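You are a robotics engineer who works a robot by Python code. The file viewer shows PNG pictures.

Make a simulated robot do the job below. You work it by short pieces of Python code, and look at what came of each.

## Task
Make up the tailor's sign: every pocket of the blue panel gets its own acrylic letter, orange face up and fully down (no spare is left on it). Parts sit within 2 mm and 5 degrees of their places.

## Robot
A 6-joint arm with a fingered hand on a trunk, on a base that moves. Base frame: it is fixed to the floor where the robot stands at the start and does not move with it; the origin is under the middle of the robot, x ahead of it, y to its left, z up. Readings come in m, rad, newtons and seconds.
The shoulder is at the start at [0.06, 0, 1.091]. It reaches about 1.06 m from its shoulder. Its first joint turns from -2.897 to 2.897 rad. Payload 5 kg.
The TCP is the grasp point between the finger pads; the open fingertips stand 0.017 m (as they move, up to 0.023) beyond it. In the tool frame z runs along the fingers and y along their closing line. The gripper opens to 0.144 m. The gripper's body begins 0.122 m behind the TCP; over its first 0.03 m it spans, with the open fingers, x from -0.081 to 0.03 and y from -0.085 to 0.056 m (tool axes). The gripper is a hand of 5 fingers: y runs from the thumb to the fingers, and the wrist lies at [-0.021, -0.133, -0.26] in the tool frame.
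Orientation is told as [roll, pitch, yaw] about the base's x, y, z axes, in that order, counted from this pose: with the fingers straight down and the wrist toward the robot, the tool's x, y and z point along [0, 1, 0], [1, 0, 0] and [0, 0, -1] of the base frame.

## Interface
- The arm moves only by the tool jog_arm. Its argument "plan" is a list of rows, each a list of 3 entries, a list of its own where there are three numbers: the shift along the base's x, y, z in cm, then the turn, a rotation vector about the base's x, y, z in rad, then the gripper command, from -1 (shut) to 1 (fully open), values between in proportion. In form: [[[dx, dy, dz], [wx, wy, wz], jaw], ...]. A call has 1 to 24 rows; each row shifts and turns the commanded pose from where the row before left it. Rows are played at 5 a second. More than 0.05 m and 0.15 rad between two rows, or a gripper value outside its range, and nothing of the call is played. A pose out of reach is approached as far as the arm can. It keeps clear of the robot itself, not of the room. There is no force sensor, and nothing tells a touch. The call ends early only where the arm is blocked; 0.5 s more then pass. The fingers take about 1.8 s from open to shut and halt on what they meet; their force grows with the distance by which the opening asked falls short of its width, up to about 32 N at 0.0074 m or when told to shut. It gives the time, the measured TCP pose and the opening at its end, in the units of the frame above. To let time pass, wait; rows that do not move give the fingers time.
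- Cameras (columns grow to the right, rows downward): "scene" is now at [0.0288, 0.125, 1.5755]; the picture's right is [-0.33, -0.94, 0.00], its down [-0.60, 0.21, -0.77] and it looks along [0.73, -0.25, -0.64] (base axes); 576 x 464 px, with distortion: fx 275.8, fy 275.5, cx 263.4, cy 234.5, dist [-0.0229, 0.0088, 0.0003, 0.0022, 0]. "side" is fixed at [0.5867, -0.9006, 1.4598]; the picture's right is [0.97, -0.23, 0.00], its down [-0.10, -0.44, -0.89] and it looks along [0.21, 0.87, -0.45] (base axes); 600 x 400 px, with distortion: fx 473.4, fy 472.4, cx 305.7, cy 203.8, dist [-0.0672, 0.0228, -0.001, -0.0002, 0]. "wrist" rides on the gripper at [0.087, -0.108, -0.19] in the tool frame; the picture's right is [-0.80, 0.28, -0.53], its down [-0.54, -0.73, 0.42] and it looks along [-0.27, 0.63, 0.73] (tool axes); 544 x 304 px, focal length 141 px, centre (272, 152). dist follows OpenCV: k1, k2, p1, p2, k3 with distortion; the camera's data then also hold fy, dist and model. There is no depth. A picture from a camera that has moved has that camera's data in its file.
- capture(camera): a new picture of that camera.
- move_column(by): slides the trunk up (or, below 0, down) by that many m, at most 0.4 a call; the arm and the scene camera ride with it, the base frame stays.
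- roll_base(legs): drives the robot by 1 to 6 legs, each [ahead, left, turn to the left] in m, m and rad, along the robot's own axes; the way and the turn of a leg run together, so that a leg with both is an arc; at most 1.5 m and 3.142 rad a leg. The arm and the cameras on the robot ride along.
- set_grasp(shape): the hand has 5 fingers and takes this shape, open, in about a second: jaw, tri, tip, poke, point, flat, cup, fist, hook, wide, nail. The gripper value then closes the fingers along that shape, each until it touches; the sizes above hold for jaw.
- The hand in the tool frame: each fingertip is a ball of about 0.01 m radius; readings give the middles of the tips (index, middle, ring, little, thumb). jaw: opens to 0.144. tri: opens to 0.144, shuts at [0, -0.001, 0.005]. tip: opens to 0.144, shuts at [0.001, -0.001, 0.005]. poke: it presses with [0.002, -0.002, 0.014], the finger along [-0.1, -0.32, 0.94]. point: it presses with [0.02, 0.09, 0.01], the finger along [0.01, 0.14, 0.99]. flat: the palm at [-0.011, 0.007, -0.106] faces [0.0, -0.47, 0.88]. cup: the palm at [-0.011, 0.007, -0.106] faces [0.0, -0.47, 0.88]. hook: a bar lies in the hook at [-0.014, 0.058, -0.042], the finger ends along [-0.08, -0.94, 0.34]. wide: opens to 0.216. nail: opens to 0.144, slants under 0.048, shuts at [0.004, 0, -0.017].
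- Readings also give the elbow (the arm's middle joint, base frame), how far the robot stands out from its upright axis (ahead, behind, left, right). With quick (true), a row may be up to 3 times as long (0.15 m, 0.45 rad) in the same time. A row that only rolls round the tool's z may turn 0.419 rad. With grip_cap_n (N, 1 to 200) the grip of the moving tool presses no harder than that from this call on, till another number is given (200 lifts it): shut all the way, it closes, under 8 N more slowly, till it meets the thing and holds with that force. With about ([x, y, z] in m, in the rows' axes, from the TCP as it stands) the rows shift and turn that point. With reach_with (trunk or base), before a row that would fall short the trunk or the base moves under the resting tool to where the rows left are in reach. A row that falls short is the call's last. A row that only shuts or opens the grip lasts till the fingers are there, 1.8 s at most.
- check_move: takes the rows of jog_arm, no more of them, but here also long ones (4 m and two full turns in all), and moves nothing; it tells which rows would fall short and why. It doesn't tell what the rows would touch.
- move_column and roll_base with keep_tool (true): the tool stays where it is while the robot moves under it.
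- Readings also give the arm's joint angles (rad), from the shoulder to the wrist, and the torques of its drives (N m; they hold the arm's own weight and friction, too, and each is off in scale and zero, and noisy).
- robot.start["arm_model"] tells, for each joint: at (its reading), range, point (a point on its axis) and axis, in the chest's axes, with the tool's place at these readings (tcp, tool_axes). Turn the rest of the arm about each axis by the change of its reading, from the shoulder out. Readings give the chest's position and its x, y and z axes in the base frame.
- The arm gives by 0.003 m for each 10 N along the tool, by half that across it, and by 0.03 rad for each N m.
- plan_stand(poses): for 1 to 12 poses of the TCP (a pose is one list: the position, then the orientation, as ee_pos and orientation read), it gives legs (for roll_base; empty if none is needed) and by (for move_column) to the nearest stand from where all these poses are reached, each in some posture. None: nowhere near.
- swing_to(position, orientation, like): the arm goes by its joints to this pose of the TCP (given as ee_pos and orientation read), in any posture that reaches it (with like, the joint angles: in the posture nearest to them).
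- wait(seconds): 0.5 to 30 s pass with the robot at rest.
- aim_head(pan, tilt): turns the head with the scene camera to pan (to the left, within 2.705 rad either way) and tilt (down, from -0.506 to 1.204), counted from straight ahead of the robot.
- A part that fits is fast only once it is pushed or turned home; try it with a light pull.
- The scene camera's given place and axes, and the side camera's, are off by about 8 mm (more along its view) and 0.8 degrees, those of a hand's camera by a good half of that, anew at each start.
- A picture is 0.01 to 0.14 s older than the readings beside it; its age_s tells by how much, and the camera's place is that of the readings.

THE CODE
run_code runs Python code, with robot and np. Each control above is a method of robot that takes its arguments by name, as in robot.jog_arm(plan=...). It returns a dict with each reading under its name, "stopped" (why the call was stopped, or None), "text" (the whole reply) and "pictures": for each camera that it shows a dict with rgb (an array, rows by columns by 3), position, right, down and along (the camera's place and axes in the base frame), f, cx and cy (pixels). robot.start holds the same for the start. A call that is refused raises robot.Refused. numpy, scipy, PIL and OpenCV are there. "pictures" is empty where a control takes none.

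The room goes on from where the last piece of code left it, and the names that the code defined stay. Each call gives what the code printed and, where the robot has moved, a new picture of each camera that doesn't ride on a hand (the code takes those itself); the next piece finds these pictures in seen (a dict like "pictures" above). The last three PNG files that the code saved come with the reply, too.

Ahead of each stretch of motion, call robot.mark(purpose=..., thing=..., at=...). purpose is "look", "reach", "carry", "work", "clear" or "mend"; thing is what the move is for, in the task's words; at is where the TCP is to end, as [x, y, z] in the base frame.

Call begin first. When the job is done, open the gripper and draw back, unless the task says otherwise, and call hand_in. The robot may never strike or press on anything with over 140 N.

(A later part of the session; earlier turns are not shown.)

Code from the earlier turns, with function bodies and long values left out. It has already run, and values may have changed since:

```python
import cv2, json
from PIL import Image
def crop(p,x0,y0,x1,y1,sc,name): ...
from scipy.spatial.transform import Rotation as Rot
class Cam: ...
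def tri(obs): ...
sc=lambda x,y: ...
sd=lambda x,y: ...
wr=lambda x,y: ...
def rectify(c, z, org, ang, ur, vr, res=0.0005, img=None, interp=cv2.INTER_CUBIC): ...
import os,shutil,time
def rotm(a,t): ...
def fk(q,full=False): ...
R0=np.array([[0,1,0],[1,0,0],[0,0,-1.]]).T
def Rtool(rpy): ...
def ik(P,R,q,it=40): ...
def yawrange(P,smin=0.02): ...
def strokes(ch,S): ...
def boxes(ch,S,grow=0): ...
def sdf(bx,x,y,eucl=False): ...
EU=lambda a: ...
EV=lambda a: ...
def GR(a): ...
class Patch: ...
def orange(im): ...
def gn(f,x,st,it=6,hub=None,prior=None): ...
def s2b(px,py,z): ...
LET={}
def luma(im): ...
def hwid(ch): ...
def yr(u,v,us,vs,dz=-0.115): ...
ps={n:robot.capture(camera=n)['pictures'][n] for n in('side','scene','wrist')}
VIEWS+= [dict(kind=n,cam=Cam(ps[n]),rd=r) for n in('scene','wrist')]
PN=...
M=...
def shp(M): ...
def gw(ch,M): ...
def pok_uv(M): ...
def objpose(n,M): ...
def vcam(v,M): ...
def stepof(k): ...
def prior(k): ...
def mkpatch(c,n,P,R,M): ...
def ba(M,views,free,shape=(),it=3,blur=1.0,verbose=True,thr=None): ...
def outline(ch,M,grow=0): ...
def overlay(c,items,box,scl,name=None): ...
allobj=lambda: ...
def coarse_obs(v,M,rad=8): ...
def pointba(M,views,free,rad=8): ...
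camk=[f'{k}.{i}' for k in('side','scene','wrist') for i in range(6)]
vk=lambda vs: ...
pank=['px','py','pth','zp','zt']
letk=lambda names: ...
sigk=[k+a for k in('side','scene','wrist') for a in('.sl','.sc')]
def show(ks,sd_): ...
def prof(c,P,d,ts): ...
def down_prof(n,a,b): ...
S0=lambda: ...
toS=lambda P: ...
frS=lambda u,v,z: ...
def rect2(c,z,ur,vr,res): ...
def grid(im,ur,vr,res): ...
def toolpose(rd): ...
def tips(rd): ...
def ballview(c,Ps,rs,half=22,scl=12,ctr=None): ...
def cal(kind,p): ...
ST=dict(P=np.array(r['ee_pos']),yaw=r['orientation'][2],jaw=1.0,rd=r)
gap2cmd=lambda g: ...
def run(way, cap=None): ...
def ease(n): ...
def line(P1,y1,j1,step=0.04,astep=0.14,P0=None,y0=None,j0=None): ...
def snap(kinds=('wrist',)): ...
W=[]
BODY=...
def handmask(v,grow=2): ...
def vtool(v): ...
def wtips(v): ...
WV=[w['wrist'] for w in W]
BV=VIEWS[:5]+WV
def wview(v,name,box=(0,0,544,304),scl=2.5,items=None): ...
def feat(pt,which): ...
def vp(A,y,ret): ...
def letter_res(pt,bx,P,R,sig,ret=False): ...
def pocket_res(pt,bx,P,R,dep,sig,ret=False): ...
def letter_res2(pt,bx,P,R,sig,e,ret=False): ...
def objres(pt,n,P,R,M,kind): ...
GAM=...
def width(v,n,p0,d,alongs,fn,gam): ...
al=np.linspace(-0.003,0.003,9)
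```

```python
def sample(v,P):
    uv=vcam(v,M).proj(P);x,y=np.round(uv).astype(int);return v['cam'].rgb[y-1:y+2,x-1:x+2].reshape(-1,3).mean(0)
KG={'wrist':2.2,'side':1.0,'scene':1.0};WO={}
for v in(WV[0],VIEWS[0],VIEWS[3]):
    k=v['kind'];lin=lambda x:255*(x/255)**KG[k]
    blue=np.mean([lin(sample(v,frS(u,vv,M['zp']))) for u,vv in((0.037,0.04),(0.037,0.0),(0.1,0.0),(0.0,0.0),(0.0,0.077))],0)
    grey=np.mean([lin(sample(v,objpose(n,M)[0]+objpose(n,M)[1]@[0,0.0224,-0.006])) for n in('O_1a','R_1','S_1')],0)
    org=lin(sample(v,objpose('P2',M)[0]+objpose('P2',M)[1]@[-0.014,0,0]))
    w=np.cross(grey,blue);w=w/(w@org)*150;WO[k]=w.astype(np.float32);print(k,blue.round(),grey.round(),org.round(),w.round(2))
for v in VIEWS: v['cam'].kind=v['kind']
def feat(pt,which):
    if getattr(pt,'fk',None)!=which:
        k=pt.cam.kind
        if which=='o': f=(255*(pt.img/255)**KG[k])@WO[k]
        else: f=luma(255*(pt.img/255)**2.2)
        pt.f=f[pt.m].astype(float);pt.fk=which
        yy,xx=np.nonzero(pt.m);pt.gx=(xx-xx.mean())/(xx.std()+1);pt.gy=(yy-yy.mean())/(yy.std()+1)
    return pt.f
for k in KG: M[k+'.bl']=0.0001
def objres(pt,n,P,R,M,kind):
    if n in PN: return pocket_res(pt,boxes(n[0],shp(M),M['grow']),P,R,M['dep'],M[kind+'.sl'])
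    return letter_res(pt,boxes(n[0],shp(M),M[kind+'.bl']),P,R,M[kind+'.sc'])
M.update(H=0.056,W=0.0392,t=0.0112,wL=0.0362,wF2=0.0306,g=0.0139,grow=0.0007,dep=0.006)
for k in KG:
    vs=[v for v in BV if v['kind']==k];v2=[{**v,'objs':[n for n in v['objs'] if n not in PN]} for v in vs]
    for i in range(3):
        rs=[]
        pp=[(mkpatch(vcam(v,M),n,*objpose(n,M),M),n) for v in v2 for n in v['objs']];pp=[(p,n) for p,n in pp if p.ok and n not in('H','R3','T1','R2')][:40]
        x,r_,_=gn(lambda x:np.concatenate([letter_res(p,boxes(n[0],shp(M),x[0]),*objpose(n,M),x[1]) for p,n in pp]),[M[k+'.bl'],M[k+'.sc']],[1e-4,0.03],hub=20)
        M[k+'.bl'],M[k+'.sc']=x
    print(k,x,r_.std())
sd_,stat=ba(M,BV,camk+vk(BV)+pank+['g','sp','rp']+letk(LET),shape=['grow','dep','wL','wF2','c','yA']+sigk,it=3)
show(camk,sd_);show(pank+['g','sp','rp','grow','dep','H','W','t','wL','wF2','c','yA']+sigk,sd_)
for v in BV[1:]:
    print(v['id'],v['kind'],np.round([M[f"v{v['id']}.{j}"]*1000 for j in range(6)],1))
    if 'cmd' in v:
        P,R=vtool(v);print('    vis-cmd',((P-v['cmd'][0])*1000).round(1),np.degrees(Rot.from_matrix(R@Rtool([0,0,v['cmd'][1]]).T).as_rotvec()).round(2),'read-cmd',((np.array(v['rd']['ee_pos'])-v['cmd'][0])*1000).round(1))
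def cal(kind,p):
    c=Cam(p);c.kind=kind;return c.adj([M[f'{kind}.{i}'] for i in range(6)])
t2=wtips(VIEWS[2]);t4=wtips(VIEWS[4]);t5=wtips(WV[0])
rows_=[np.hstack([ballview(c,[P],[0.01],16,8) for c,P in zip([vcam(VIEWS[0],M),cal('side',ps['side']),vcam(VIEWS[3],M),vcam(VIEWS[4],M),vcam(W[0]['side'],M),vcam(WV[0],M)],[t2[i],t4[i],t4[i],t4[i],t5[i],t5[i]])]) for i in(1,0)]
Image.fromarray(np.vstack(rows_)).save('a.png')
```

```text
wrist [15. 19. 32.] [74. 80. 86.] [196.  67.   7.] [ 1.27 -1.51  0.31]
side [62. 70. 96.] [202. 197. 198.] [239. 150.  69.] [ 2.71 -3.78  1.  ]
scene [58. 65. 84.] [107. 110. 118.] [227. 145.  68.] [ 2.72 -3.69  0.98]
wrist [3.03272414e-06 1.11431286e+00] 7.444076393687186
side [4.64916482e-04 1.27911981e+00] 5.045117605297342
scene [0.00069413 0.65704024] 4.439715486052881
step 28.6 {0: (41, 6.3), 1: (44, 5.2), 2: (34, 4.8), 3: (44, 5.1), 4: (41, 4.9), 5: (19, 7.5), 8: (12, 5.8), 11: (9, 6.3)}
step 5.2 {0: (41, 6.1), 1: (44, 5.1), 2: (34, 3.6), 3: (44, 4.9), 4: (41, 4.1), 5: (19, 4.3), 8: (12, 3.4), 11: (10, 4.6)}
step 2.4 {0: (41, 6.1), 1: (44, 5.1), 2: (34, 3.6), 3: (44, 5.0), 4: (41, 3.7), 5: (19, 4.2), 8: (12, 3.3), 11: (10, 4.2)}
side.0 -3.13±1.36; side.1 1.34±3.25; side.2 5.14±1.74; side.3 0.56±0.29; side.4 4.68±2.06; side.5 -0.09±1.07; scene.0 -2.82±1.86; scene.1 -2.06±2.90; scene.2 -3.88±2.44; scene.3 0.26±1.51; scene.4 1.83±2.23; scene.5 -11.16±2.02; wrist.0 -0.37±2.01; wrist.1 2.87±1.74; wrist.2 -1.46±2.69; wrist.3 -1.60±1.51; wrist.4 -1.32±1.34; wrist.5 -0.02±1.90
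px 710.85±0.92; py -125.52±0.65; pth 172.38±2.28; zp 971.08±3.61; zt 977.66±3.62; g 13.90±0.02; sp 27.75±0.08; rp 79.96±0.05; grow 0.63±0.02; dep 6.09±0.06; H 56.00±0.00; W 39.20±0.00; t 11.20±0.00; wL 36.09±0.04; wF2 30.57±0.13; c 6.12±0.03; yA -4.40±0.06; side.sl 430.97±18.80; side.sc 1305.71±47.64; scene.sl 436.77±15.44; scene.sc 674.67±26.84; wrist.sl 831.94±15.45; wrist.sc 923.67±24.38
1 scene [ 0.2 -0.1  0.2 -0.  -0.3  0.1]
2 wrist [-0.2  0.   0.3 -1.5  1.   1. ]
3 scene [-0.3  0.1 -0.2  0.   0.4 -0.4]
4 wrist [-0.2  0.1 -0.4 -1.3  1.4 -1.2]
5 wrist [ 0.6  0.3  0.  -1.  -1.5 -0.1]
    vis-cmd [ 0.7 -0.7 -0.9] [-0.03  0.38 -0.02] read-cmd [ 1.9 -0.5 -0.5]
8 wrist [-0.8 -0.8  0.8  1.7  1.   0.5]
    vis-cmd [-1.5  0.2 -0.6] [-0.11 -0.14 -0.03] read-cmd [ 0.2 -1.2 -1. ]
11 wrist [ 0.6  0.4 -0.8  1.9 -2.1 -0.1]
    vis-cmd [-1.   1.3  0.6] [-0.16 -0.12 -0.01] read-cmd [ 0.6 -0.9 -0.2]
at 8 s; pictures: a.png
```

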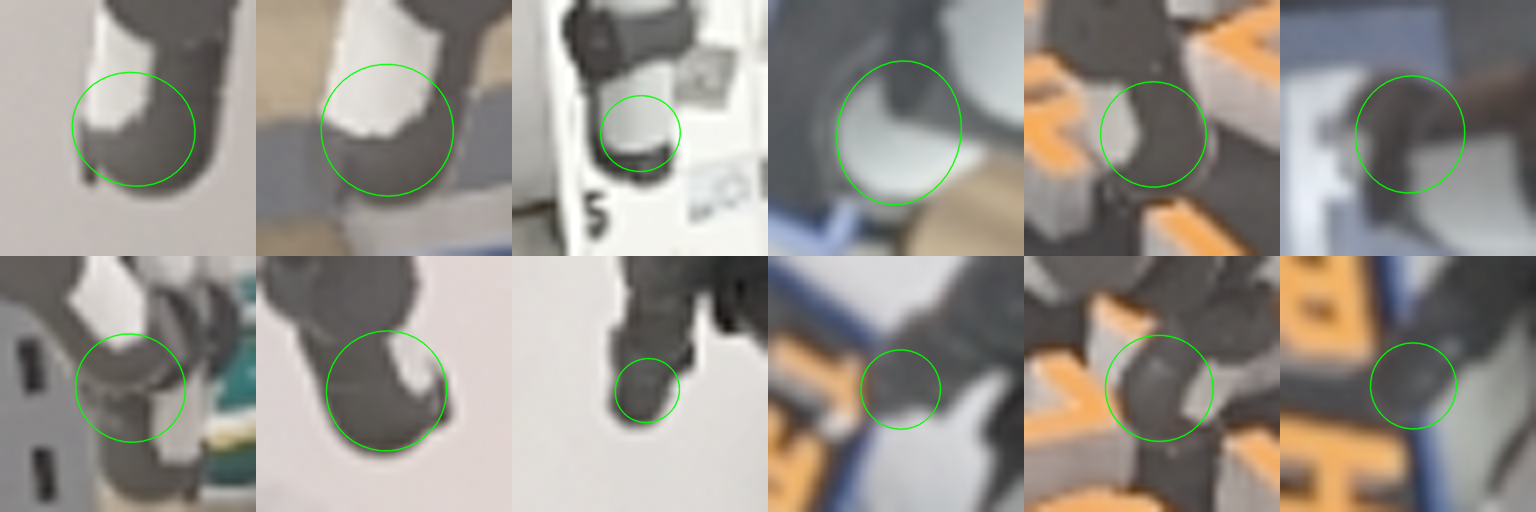

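```python
class Patch:
    def __init__(s,cam,P,R,hw=0.026,hh=0.034,pad=4,mask=None,minfrac=0.45,ss=None):
        s.cam=cam;s.ok=False
        cs=P+np.array([[a*hw,b*hh,0] for a,b in((-1,-1),(1,-1),(1,1),(-1,1))])@R.T
        if (((cs-cam.pos)@cam.R)[:,2]<0.04).any(): return
        uv=cam.proj(cs);h,w=cam.rgb.shape[:2];area=cv2.contourArea(uv.astype(np.float32))
        x0,y0=np.maximum(np.floor(uv.min(0)).astype(int)-pad,0);x1,y1=np.minimum(np.ceil(uv.max(0)).astype(int)+pad+1,[w,h])
        if x1-x0<8 or y1-y0<8: return
        m=np.zeros((y1-y0,x1-x0),np.uint8);cv2.fillConvexPoly(m,np.round((uv-[x0,y0])*16).astype(np.int32),1,shift=4);s.m=m>0
        s.m[:2]=0;s.m[-2:]=0;s.m[:,:2]=0;s.m[:,-2:]=0
        if mask is not None: s.m&=~mask[y0:y1,x0:x1]
        s.frac=s.m.sum()/area
        if s.frac<minfrac or s.m.sum()<40: return
        s.ss=S=ss or (3 if area<3000 else 1)
        s.box=(x0,y0,x1,y1);s.img=cam.rgb[y0:y1,x0:x1].astype(np.float32)
        xs=x0+(np.arange((x1-x0)*S)+.5)/S-.5;ys=y0+(np.arange((y1-y0)*S)+.5)/S-.5
        g=np.stack(np.meshgrid(xs,ys),-1)
        if cam.dist.any(): s.d=cam.ray(g).astype(np.float32)
        else: s.d=(np.dstack([(g[...,0]-cam.cx)/cam.fx,(g[...,1]-cam.cy)/cam.fy,np.ones(g.shape[:2])])@cam.R.T).astype(np.float32)
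        s.soft=np.sqrt(4*hw*hh/area)/S*1.15;s.ok=True
    def loc(s,P,R,dz=0):
        o=((s.cam.pos-P)@R).astype(np.float32);d=s.d@R.astype(np.float32);t=(np.float32(dz)-o[2])/d[...,2]
        return o[0]+t*d[...,0],o[1]+t*d[...,1]
    def cov(s,D): return np.clip(0.5-D/np.float32(s.soft),0,1)
    def down(s,c,sig):
        if s.ss==1: return cv2.GaussianBlur(c,(0,0),np.sqrt(max(sig*sig-0.09,0.1)))
        return cv2.GaussianBlur(c,(0,0),sig*3)[1::3,1::3]
STATE={n:'loose' for n in LET};FILL={};THK=0.0192
M['zq']=M['zp']-M['dep']+THK
def objpose(n,M):
    if n in PN:
        u,v=pok_uv(M)[n];R=GR(M['pth']);return np.array([M['px'],M['py'],M['zp']])+R@[u,v,0],R
    return np.array([M[n+'.x'],M[n+'.y'],M['zq' if n.endswith('q') else 'zt']]),GR(M[n+'.th'])
OUT={ch:outline(ch,M) for ch in 'TAILORSHPF'}
def prism_mask(c,items,grow=1.5):
    h,w=c.rgb.shape[:2];m=np.zeros((h*2,w*2),np.uint8)
    for ch,P,R,dn in items:
        for cc,d,hl,r_ in boxes(ch,shp(M)):
            n_=np.array([-d[1],d[0]]);q=np.array([[*(cc+a*hl*d+b*r_*n_),z] for a in(-1,1) for b in(-1,1) for z in(0,-dn)])@R.T+P
            if (((q-c.pos)@c.R)[:,2]<0.03).any(): continue
            uv=np.clip(c.proj(q),-1500,1500);cv2.fillConvexPoly(m,cv2.convexHull(np.round(((uv+.5)*2-.5)*4).astype(np.int32)),1,shift=2)
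    if grow: m=cv2.dilate(m,cv2.getStructuringElement(cv2.MORPH_ELLIPSE,(int(4*grow)+1,)*2))
    return m[::2,::2]>0
def setup(v,held=None,skip=()):
    # which objects a picture shows, and what hides them
    c=vcam(v,M);loose=[n for n in LET if STATE[n]=='loose' and n not in skip];placed=[n+'q' for n in LET if STATE[n]=='placed' and n not in skip]
    v['objs']=loose+placed+[k for k in PN if k not in FILL]
    base=handmask(v,2.5) if v['kind']=='wrist' else armmask(v)
    if held is not None: base=base|prism_mask(c,[(held[0],held[1],held[2],THK)],3)
    v['mask']=base;v['pmask']=base|prism_mask(c,[(n[0],*objpose(n,M),0.013) for n in placed],2.5)
def mkpatch(c,n,P,R,M,v=None):
    mg=0.006 if n in PN else 0.0045
    mask=None if v is None else v.get('pmask' if n in PN and 'pmask' in v else 'mask')
    return Patch(c,P,R,hw=gw(n[0],M)/2+mg,hh=M['H']/2+mg,mask=mask)
def ba(M,views,free,shape=(),it=3,blur=1.0,verbose=True,tol=0):
    free=list(free)+list(shape);ix={k:i for i,k in enumerate(free)}
    for _ in range(it):
        Hh=np.zeros((len(free),)*2);g=np.zeros(len(free));stat={}
        Mb=dict(M)
        for k in sigk: Mb[k]*=blur
        for v in views:
            c=vcam(v,M);kind=v['kind'];st=[]
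            ck=[k for k in [f'{kind}.{i}' for i in range(6)]+[f"v{v['id']}.{i}" for i in range(6)] if k in ix]
            cc={k:vcam(v,{**M,k:M[k]+1e-6}) for k in ck}
            for n in v['objs']:
                P,R=objpose(n,M)
                if kind=='wrist' and v['id']>4 and np.linalg.norm(P-c.pos)>0.55: continue
                pt=mkpatch(c,n,P,R,M,v)
                if not pt.ok: continue
                r0=objres(pt,n,P,R,Mb,kind);sd_=r0.std();con=pt.f.std()+1e-6;st.append((n,sd_/con*50))
                J6=[]
                for j in range(6):
                    e=np.eye(3)[j%3]
                    J6.append((objres(pt,n,P+e*2e-4,R,Mb,kind)-r0)/2e-4 if j<3 else (objres(pt,n,P,Rot.from_rotvec(e*0.008).as_matrix()@R,Mb,kind)-r0)/0.008)
                J6=np.array(J6).T;cols={}
                ok_=[k for k in(['px','py','pth','zp','g','sp','rp','W','t','wL'] if n in PN else [n+'.x',n+'.y',n+'.th','zq' if n.endswith('q') else 'zt']) if k in ix]
                for k in ok_:
                    P2,R2=objpose(n,{**M,k:M[k]+1e-6});w=R2@R.T
                    cols[k]=J6@(np.r_[P2-P,w[2,1],w[0,2],w[1,0]]/1e-6)
                for k in ck:
                    w=c.R@cc[k].R.T;P2=c.pos+w@(P-cc[k].pos)
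                    cols[k]=J6@(np.r_[P2-P,w[2,1],w[0,2],w[1,0]]/1e-6)
                for k in shape:
                    if '.' in k and k!=kind+('.sl' if n in PN else '.sc'): continue
                    if k in('grow','dep') and n not in PN: continue
                    if (k=='wL' and n[0] not in'LF') or(k=='wF2' and n[0]!='F') or(k=='yA' and n[0]!='A'): continue
                    cols[k]=cols.get(k,0)+(objres(pt,n,P,R,{**Mb,k:Mb[k]+stepof(k)},kind)-r0)/stepof(k)
                if not cols: continue
                J=np.array(list(cols.values())).T;I=[ix[k] for k in cols];s0=sd_+0.03*con
                w=1/(1+(r0/(2.5*s0))**2)/(s0*4)**2
                Hh[np.ix_(I,I)]+=J.T@(J*w[:,None]);g[I]+=J.T@(r0*w)
            stat[v['id']]=st
        for k,i in ix.items():
            p=prior(k)
            if p: Hh[i,i]+=1/p[1]**2;g[i]+=(M[k]-p[0])/p[1]**2
            else: Hh[i,i]+=1/(stepof(k)*30)**2
        C=np.linalg.inv(Hh);dx=-C@g
        for k,i in ix.items(): M[k]+=dx[i]
        stp=np.abs(dx/[stepof(k) for k in free]).max()
        if verbose: print('step',stp.round(1),{i:(len(x),round(float(np.median([b for a,b in x])),1)) for i,x in stat.items() if x})
        if stp<tol: break
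    global COV;COV=(free,C)
    return {k:np.sqrt(C[i,i]) for k,i in ix.items()},stat
def armmask(v):
    # rough silhouette of hand and arm for the fixed cameras
    c=vcam(v,M);P,R=toolpose(v['rd']);h,w=c.rgb.shape[:2];m=np.zeros((h*2,w*2),np.uint8);f=np.array(v['rd']['fingertips'])
    segs=[(f[0],(0.005,f[0][1]+0.016,-0.022),0.009,0.011),((0.005,f[0][1]+0.016,-0.022),(0.015,0.052,-0.05),0.011,0.013),((0.015,0.052,-0.05),(0.02,0.045,-0.095),0.013,0.014),
          (f[4],(0,f[4][1]-0.012,-0.024),0.011,0.014),((0,f[4][1]-0.012,-0.024),(0.0,-0.058,-0.065),0.014,0.017),((0,-0.058,-0.065),(0,-0.04,-0.11),0.017,0.024)]
    for i,x in((1,-0.005),(2,-0.03),(3,-0.055)):
        z=f[i][2];segs+=[(f[i],(x-0.005,0.012,z+0.016),0.011,0.012),((x-0.005,0.012,z+0.016),(x-0.005,0.04,z+0.018),0.012,0.013),((x-0.005,0.04,z+0.018),(x-0.005,0.04,-0.10),0.013,0.014)]
    segs+=[((x,0.04,-0.105),(-0.02,-0.06,-0.16),0.018,0.036) for x in(0.018,-0.01,-0.035,-0.06)]+[((-0.02,-0.06,-0.16),(-0.021,-0.133,-0.26),0.045,0.06),((0.03,-0.09,-0.2),(0.087,-0.108,-0.19),0.015,0.025)]
    segs=[(P+R@np.array(a),P+R@np.array(b),r0,r1) for a,b,r0,r1 in segs]
    _,_,jp,_=fk(np.array(v['rd']['joint angles']),True);jp=jp@np.array(v['rd']['chest axes'])+v['rd']['chest position']
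    segs+=[(jp[1],jp[2],0.10,0.10),(jp[2],jp[3],0.10,0.07),(jp[3],jp[4],0.07,0.06),(jp[4],jp[5],0.06,0.06)]
    for a,b,r0,r1 in segs:
        for t in np.linspace(0,1,16):
            q=a+(b-a)*t;z=((q-c.pos)@c.R)[2]
            if z<0.08: continue
            uv=c.proj(q)
            if np.abs(uv).max()<2000: cv2.circle(m,tuple(int(x) for x in(uv+.5)*2),int(2*((r0+(r1-r0)*t)*c.fx/z*1.05+1.5)),1,-1)
    return m[::2,::2]>0
def snap(kinds=('wrist',)):
    out={}
    for k in kinds:
        p=robot.capture(camera=k)['pictures'][k];c=Cam(p);c.kind=k;v=dict(kind=k,cam=c,rd=ST['rd'],id=len(VIEWS),objs=[],cmd=(ST['P'].copy(),ST['yaw']),age=p['age_s'])
        VIEWS.append(v);out[k]=v
        for j in range(6): M[f"v{v['id']}.{j}"]=0.
    return out
def rv(R): return np.degrees(Rot.from_matrix(R).as_rotvec())
def locate(v,hand=None,skip=(),quiet=False):
    # hand: (ch,Pt,Rt) held letter in the tool frame
    for bl,it in((2,1),(1,4)):
        held=None
        if hand: P,R=vtool(v);held=(hand[0],P+R@hand[1],R@hand[2])
        setup(v,held,skip);sd_,stat=ba(M,[v],vk([v]),it=it,blur=bl,verbose=False,tol=0.5)
    P,R=vtool(v);st=stat[v['id']];v['stat']=st
    if not quiet: print(f"  view {v['id']} n {len(st)} res {np.median([b for a,b in st]):.1f} vis-cmd",((P-v['cmd'][0])*1000).round(1),rv(R@Rtool([0,0,v['cmd'][1]]).T).round(2),'bad',[(a,round(float(b))) for a,b in st if b>13])
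    return P,R
def room(P,yaw,gap,skip=(),at_panel=False):
    # clearance of the two fingertips (mm) against letters, rim and panel edge
    out=[]
    for sg,r_,off in((-1,0.012,0.0115),(1,0.0100,0.0105)):
        q=P+EV(yaw)*sg*(gap/2+off);best=(99,'')
        for n in LET:
            if n in skip or STATE[n]=='held': continue
            Pl,Rl=objpose(n+('q' if STATE[n]=='placed' else ''),M);l=(q-Pl)@Rl
            best=min(best,(float(sdf(boxes(n[0],shp(M)),l[0],l[1],True))-r_,n))
        if not at_panel:
            u,v_,_=toS(q);best=min(best,(min(0.330-abs(u),0.341-v_)-r_+0.003,'rim'),(np.hypot(max(abs(u)-0.275,0),max(v_-0.085,0))-r_+0.002,'panel'))
        out.append((round(best[0]*1000,1),best[1]))
    return out
for v in WV: setup(v)
t0=time.time();v=snap(('wrist',))['wrist'];Pv,Rv=locate(v);print(time.time()-t0)
P,R=objpose('R3',M);print(room(P+R@[0,0.005,0],M['R3.th']-np.pi/2,0.048,['R3']))
a=[]
for sv in(W[0]['side'],W[2]['side']):
    im=sv['cam'].rgb.copy();m=armmask(sv).astype(np.uint8);cv2.drawContours(im,cv2.findContours(m,cv2.RETR_LIST,cv2.CHAIN_APPROX_NONE)[0],-1,(0,255,255),1);a.append(im[60:330,270:480])
crop(np.hstack(a),0,0,420,270,3.3,'a.png')
```

```text
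view 14 n 16 res 3.9 vis-cmd [-1.   1.3  0.5] [-0.2  -0.11 -0.03] bad []
1.2605202198028564
[(5.1, 'F3'), (13.5, 'H')]
at 8 s; pictures: a.png
```

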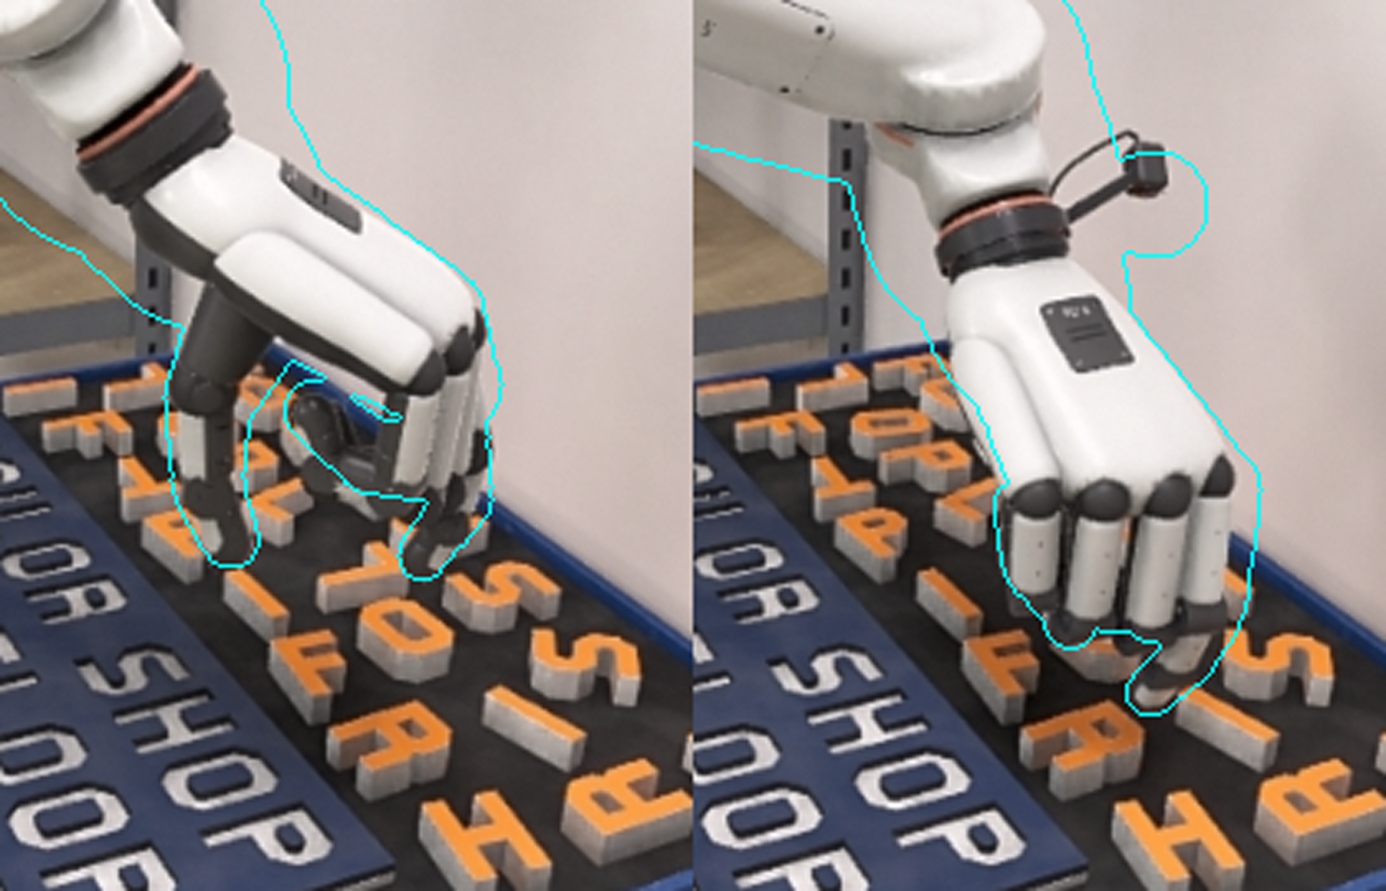

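```python
import inspect
_src_armmask=armmask
P,R=objpose('R3',M);yaw=M['R3.th']-np.pi/2
Pg=P+R@[0,0.005,0]+[0,0,0.001]-Rtool([0,0,yaw])@[-0.0005,0,0]
off=Pv-ST['P']
run(line(Pg-off,yaw,ST['jaw'],step=0.018))
S=snap(('wrist','side'));Pv,Rv=locate(S['wrist']);print('to target',((Pg-Pv)*1000).round(1))
wview(S['wrist'],'a.png',(210,130,330,240),9);crop(S['side']['cam'].rgb,350,240,440,320,12,'b.png')
```

```text
t 9.6 n 4 err [-0.  -2.3  0.4] rpy [0.   0.   0.04] gap 48.4 idx [-1.  33.1  5.1] thb [ -0.1 -34.2   3.5] 
  view 15 n 14 res 4.7 vis-cmd [-1.2 -0.2  0.5] [ 0.02 -0.   -0.02] bad []
to target [0.2 1.5 0. ]
at 10 s; pictures: scene, side, a.png, b.png
```

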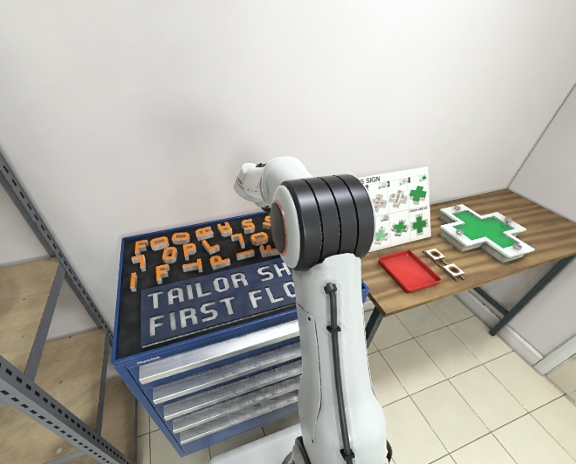

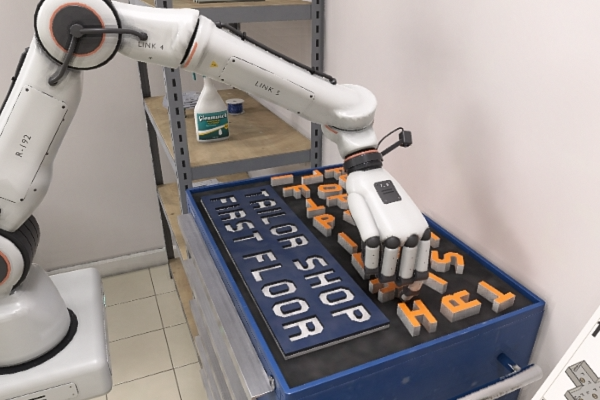

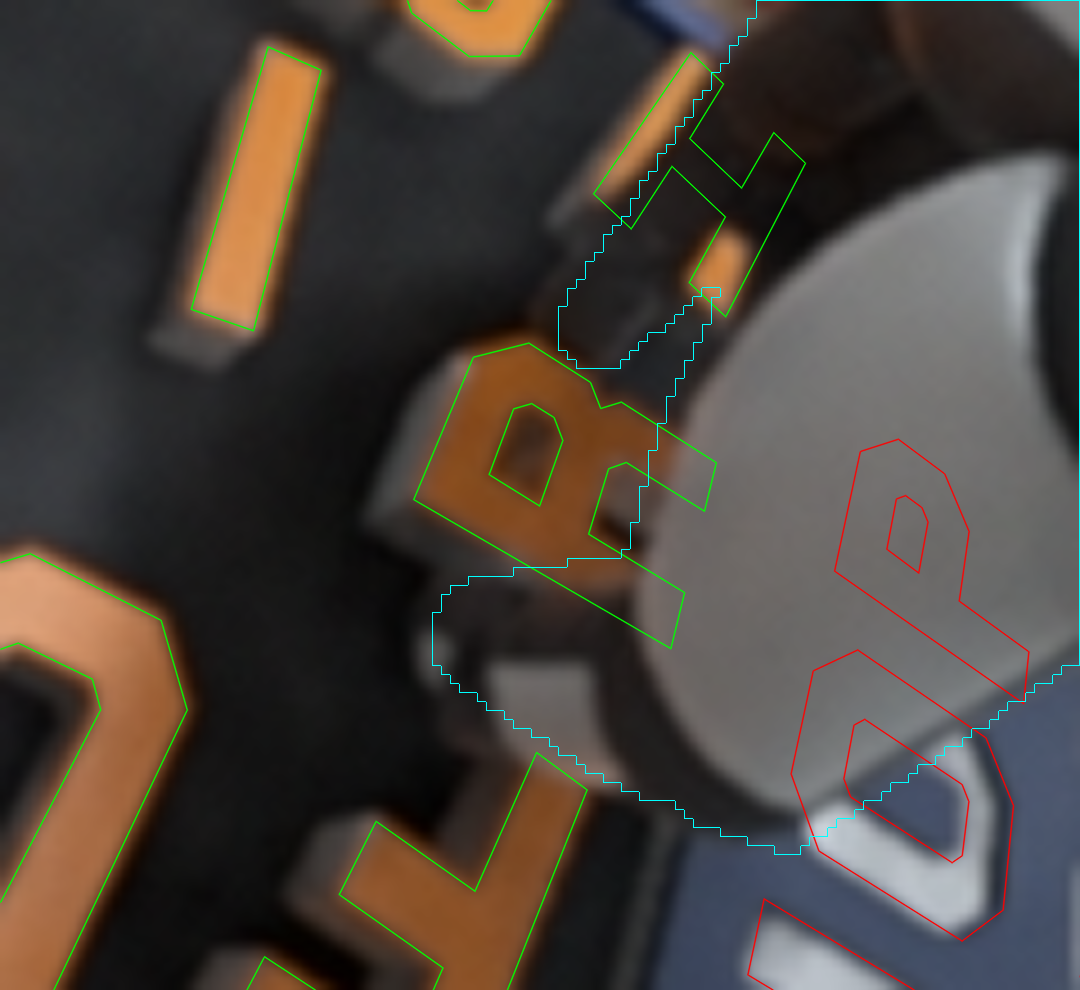

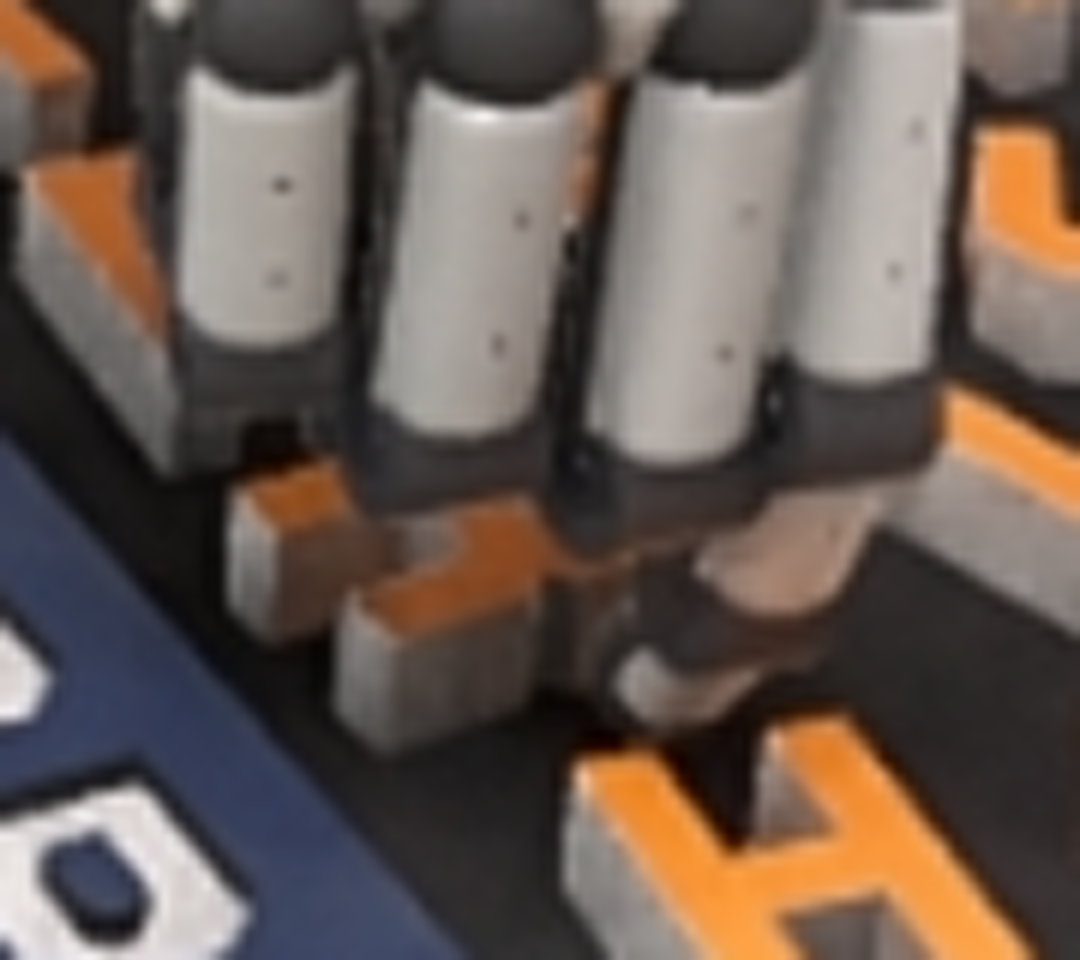

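```python
Pn=ST['P']+np.array([0,0.0009,0])
run([(Pn,yaw,ST['jaw']),(Pn,yaw,-1.0)],cap=6)
print(ST['rd']['text'])
S=snap(('wrist','side'));Pv,Rv=locate(S['wrist'],skip=['R3'],hand=('R',Rv.T@(P-Pv),Rv.T@R))
wview(S['wrist'],'a.png',(230,140,320,230),11);crop(S['side']['cam'].rgb,350,240,440,320,12,'b.png')
```

```text
t 10.8 n 2 err [-0.4 -0.   1.7] rpy [ 0.   -0.11  0.04] gap 36.7 idx [ 0.7 27.7  5.7] thb [ -0.4 -28.8   4.1] 
t: 10.8
ee_pos: [0.8827, -0.2953, 0.9799]
orientation: [0.0, -0.002, -1.345]
finger_gap: 0.0367
shape: tip
fingertips: [[0.0007, 0.0277, 0.0057], [-0.0114, -0.0053, -0.0701], [-0.0357, -0.0094, -0.0823], [-0.0512, -0.011, -0.0915], [-0.0004, -0.0288, 0.0041]]
joint angles: [0.089, 0.442, 0.0, 1.607, -1.094, 1.309, 1.405]
joint torques: [-0.65, -25.94, -1.91, -14.21, -2.26, -0.6, 0.18]
elbow: [0.4498, -0.2022, 1.3973]
joints allow a turn about the tool's z of: [1.396, -1.047]
trunk travel left (down, up): [-0.5, 0.09]
robot x, y, heading: [0.2038, -0.2296, 0.172]
stands out: [0.754, 0.319, 0.319, 0.319]
chest position: [0.2067, -0.2287, 1.0913]
chest axes: [[0.985, 0.1725, -0.0013], [-0.1725, 0.985, -0.0001], [0.0012, 0.0003, 1.0]]
head pan, tilt: [-0.335, 0.689]
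  view 17 n 14 res 4.3 vis-cmd [-1.1  0.1 -0. ] [-0.03 -0.04 -0.03] bad []
at 11 s; pictures: scene, side, a.png, b.png
```

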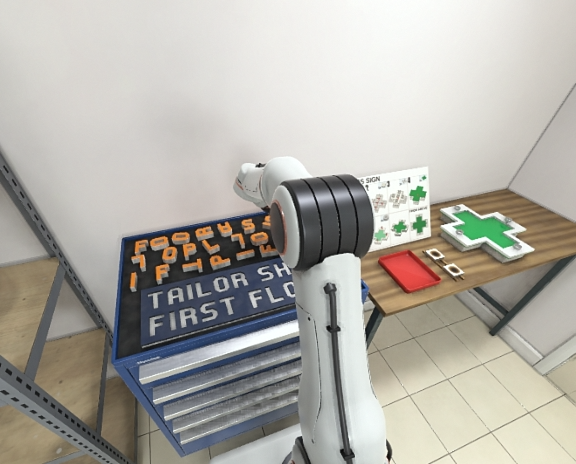

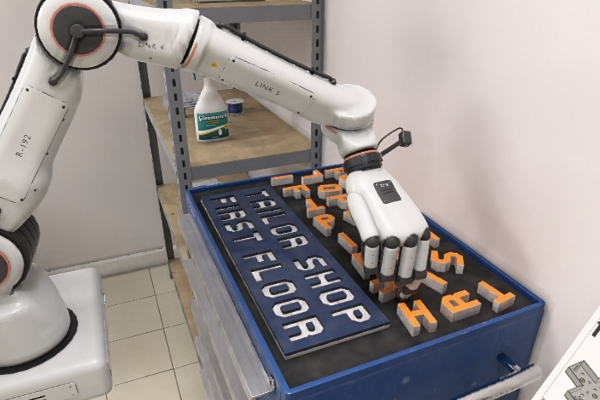

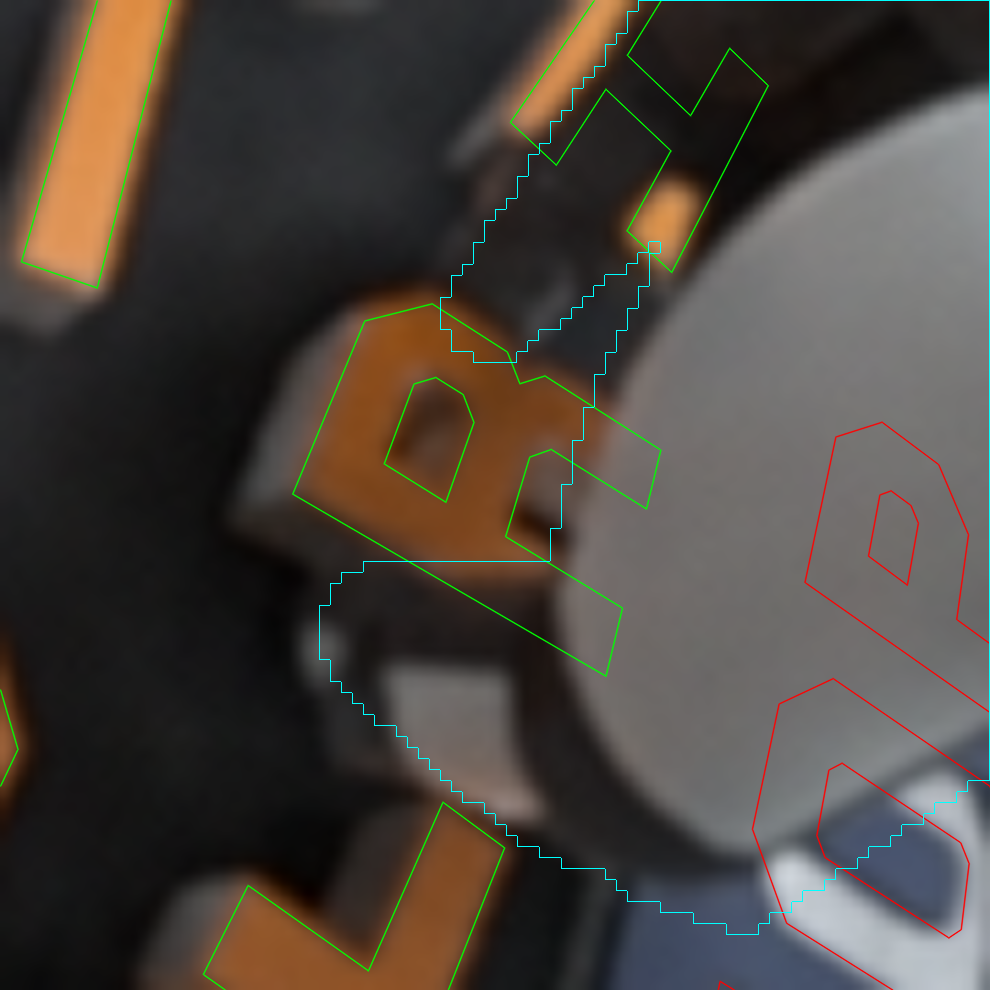

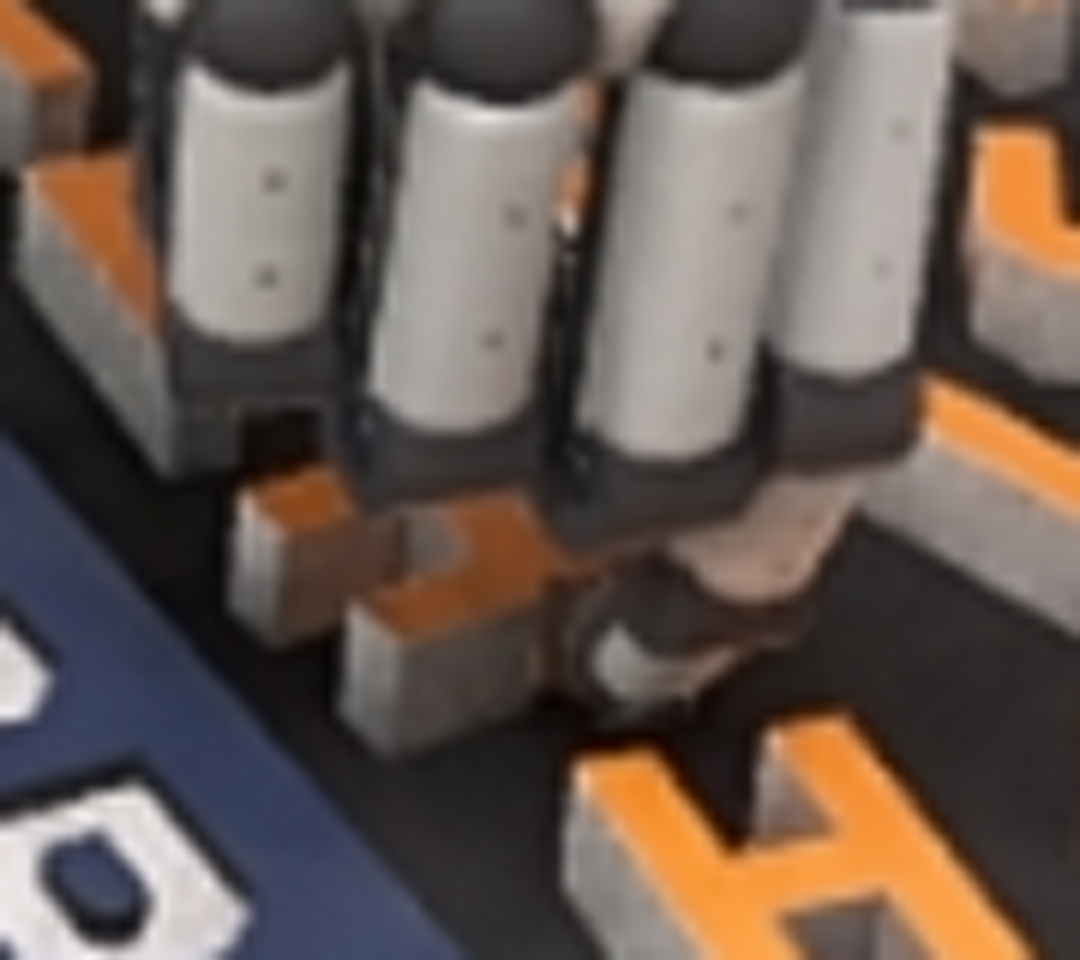

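```python
def heldmask(v):
    c=vcam(v,M);m=np.zeros((304*4,544*4),np.uint8);f4=lambda uv:np.round((np.asarray(uv)+.5)*4-.5).astype(np.int32)
    cv2.fillPoly(m,[f4((BODY+.5)/2.5-.5)],1)
    P=wtips(v)[1];uv=c.proj(P);r0=0.0105*c.fx/((P-c.pos)@c.R)[2]+0.8;e=wr(712,512)
    for a in np.linspace(0,1,30): cv2.circle(m,tuple(int(x) for x in f4(uv*(1-a)+e*a)),int(4*(r0*(1-a)+14.8*a)),1,-1)
    P=wtips(v)[0];uv=c.proj(P+[0,0,0.012]);e=wr(760,340)
    for a in np.linspace(0.25,1,30): cv2.circle(m,tuple(int(x) for x in f4(uv*(1-a)+e*a)),int(4*(4*(1-a)+11*a)),1,-1)
    return m[2::4,2::4]>0
def fit_held(ch,views,P,R,sz=0.0004,stilt=0.02,P0=None,R0_=None,others=True,it=5):
    # 6-dof pose of a letter in the base frame; priors on height and tilt about (P0,R0_)
    P0=P.copy() if P0 is None else P0;R0_=R.copy() if R0_ is None else R0_
    for k in range(it+1):
        Hh=np.zeros((6,6));g=np.zeros(6);info=[]
        for v in views:
            c=vcam(v,M);kind=v['kind']
            if k==0:
                m=heldmask(v) if kind=='wrist' else armmask(v)
                if others: m=m|prism_mask(c,[(n[0],*objpose(n+('q' if STATE[n]=='placed' else ''),M),0) for n in LET if STATE[n]!='held'],2)
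                v['hm']=m
            pt=Patch(c,P,R,hw=gw(ch,M)/2+0.005,hh=0.033,mask=v['hm'],minfrac=0.2,ss=3)
            if not pt.ok: continue
            bx=boxes(ch,shp(M),M[kind+'.bl']);sig=M[kind+'.sc']*(1.8 if k==0 else 1)
            r0=letter_res(pt,bx,P,R,sig);con=pt.f.std()
            J=np.array([(letter_res(pt,bx,P+e*2e-4,R,sig)-r0)/2e-4 for e in np.eye(3)]+[(letter_res(pt,bx,P,Rot.from_rotvec(e*0.008).as_matrix()@R,sig)-r0)/0.008 for e in np.eye(3)]).T
            s0=r0.std()+0.03*con;w=1/(1+(r0/(2.5*s0))**2)/(s0*4)**2
            Hh+=J.T@(J*w[:,None]);g+=J.T@(r0*w);info.append((kind,round(float(pt.frac),2),round(float(r0.std()/con*50),1)))
            v['dbg']=(pt,r0)
        e=np.r_[P-P0,Rot.from_matrix(R@R0_.T).as_rotvec()];pw=1/np.array([0.004,0.004,sz,stilt,stilt,0.08])**2
        C=np.linalg.inv(Hh+np.diag(pw));dx=-C@(g+pw*e);P=P+dx[:3];R=Rot.from_rotvec(dx[3:]).as_matrix()@R
    sd=np.sqrt(np.diag(C));return P,R,np.r_[sd[:3]*1000,np.degrees(sd[3:])].round(2),info
def hview(v,items,name=None,half=32,scl=10):
    c=vcam(v,M);x,y=np.round(c.proj(items[0][1])).astype(int);box=(x-half,y-half,x+half,y+half);im=overlay(c,items,box,scl)
    im=(255*(im/255.)**0.8).astype(np.uint8)
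    if 'hm' in v:
        m=cv2.resize(v['hm'][box[1]:box[3],box[0]:box[2]].astype(np.uint8),im.shape[1::-1],interpolation=cv2.INTER_NEAREST)
        cv2.drawContours(im,cv2.findContours(m,cv2.RETR_LIST,cv2.CHAIN_APPROX_NONE)[0],-1,(0,160,160),1)
    if name: Image.fromarray(im).save(name)
    return im
STATE['R3']='held'
Pl,Rl,sd,info=fit_held('R',[S['wrist']],P,R,sz=0.0001,stilt=0.002);print('moved',((Pl-P)*1000).round(2),rv(Rl@R.T).round(2),sd,info)
HP,HR=Rv.T@(Pl-Pv),Rv.T@Rl;print('in hand',(HP*1000).round(2))
i1=hview(S['wrist'],[('R',Pl,Rl,0,(0,255,0))])
def carry(P1,y1,zc,jaw,stop_at=None,step=0.04,astep=0.14):
    # up, over and down in one rounded path
    P0,y0,j0=ST['P'].copy(),ST['yaw'],ST['jaw'];way=[]
    z1=P0[2]+0.010;z2=min(P0[2]+0.028,zc)
    if z2>P0[2]+0.012: way=[(np.r_[P0[:2],z1],y0,j0),(np.r_[P0[:2],z2],y0,j0)]
    Pa=way[-1][0] if way else P0
    mid=line(np.r_[P1[:2],Pa[2]],y1,jaw,step,astep,Pa,y0,j0);n=len(mid)
    for i,(p,y,j) in enumerate(mid):
        a=(i+1)/n;z=Pa[2]+(P1[2]-Pa[2])*a;z+=max(zc-max(Pa[2],P1[2]),0)*np.sin(np.pi*a)**0.7 if a<1 else 0
        way.append((np.r_[p[:2],z],y,j))
    return way
def tool_for(Pl,Rl,HP,HR):
    # tool pose (vertical tool) that puts the held letter at Pl with the yaw of Rl
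    Rr=Rl@HR.T@R0.T;yaw=np.arctan2(Rr[1,0]-Rr[0,1],Rr[0,0]+Rr[1,1]);return Pl-Rtool([0,0,yaw])@HP,yaw
Pk,Rk=objpose('R_1',M)
Pt,yt=tool_for(Pk+[0,0,THK+0.018],Rk,HP,HR);print(Pt,np.degrees(yt))
robot.mark(purpose='carry',thing='letter R to its pocket in TAILOR',at=[float(a) for a in Pt-[0,0,0.022]])
run(carry(Pt,yt,Pt[2]+0.012,-1.0))
S=snap(('wrist','side'));Pv,Rv=locate(S['wrist'],hand=('R',HP,HR))
P_,R_=Pv+Rv@HP,Rv@HR
Pl,Rl,sd,info=fit_held('R',[S['wrist']],P_,R_,sz=0.0005,stilt=0.05);print('slip',((Pl-P_)*1000).round(2),rv(Rl@R_.T).round(2),sd,info)
it_=[('R',Pl,Rl,0,(0,255,0)),('R',Pk,Rk,M['grow'],(255,0,0))]
Image.fromarray(np.hstack([i1,hview(S['wrist'],it_)])).save('a.png');hview(S['side'],it_,'b.png',40,12);wview(S['wrist'],'c.png');
```

```text
moved [ 0.19 -1.08 -0.  ] [ 0.01 -0.   -0.39] [0.22 0.3  0.1  0.11 0.11 1.1 ] [('wrist', 0.65, 8.8)]
in hand [-5.43  0.84  0.49]
[ 0.75494312 -0.1140267   1.00876844] -79.75945243777925
t 13.7 n 9 err [ 2.6 -1.9  1.7] rpy [-0.11  0.11  0.  ] gap 33.9 idx [ 0.  27.8  5.4] thb [ -1.4 -27.8   4.7] 
  view 19 n 25 res 4.5 vis-cmd [0.7 0.2 0.6] [ 0.18  0.18 -0.06] bad []
slip [-0.15  0.02  0.  ] [-1.14  0.08  0.54] [0.22 0.35 0.47 1.17 1.33 0.72] [('wrist', 0.65, 5.0)]
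at 14 s; pictures: scene, side, a.png, b.png, c.png
```

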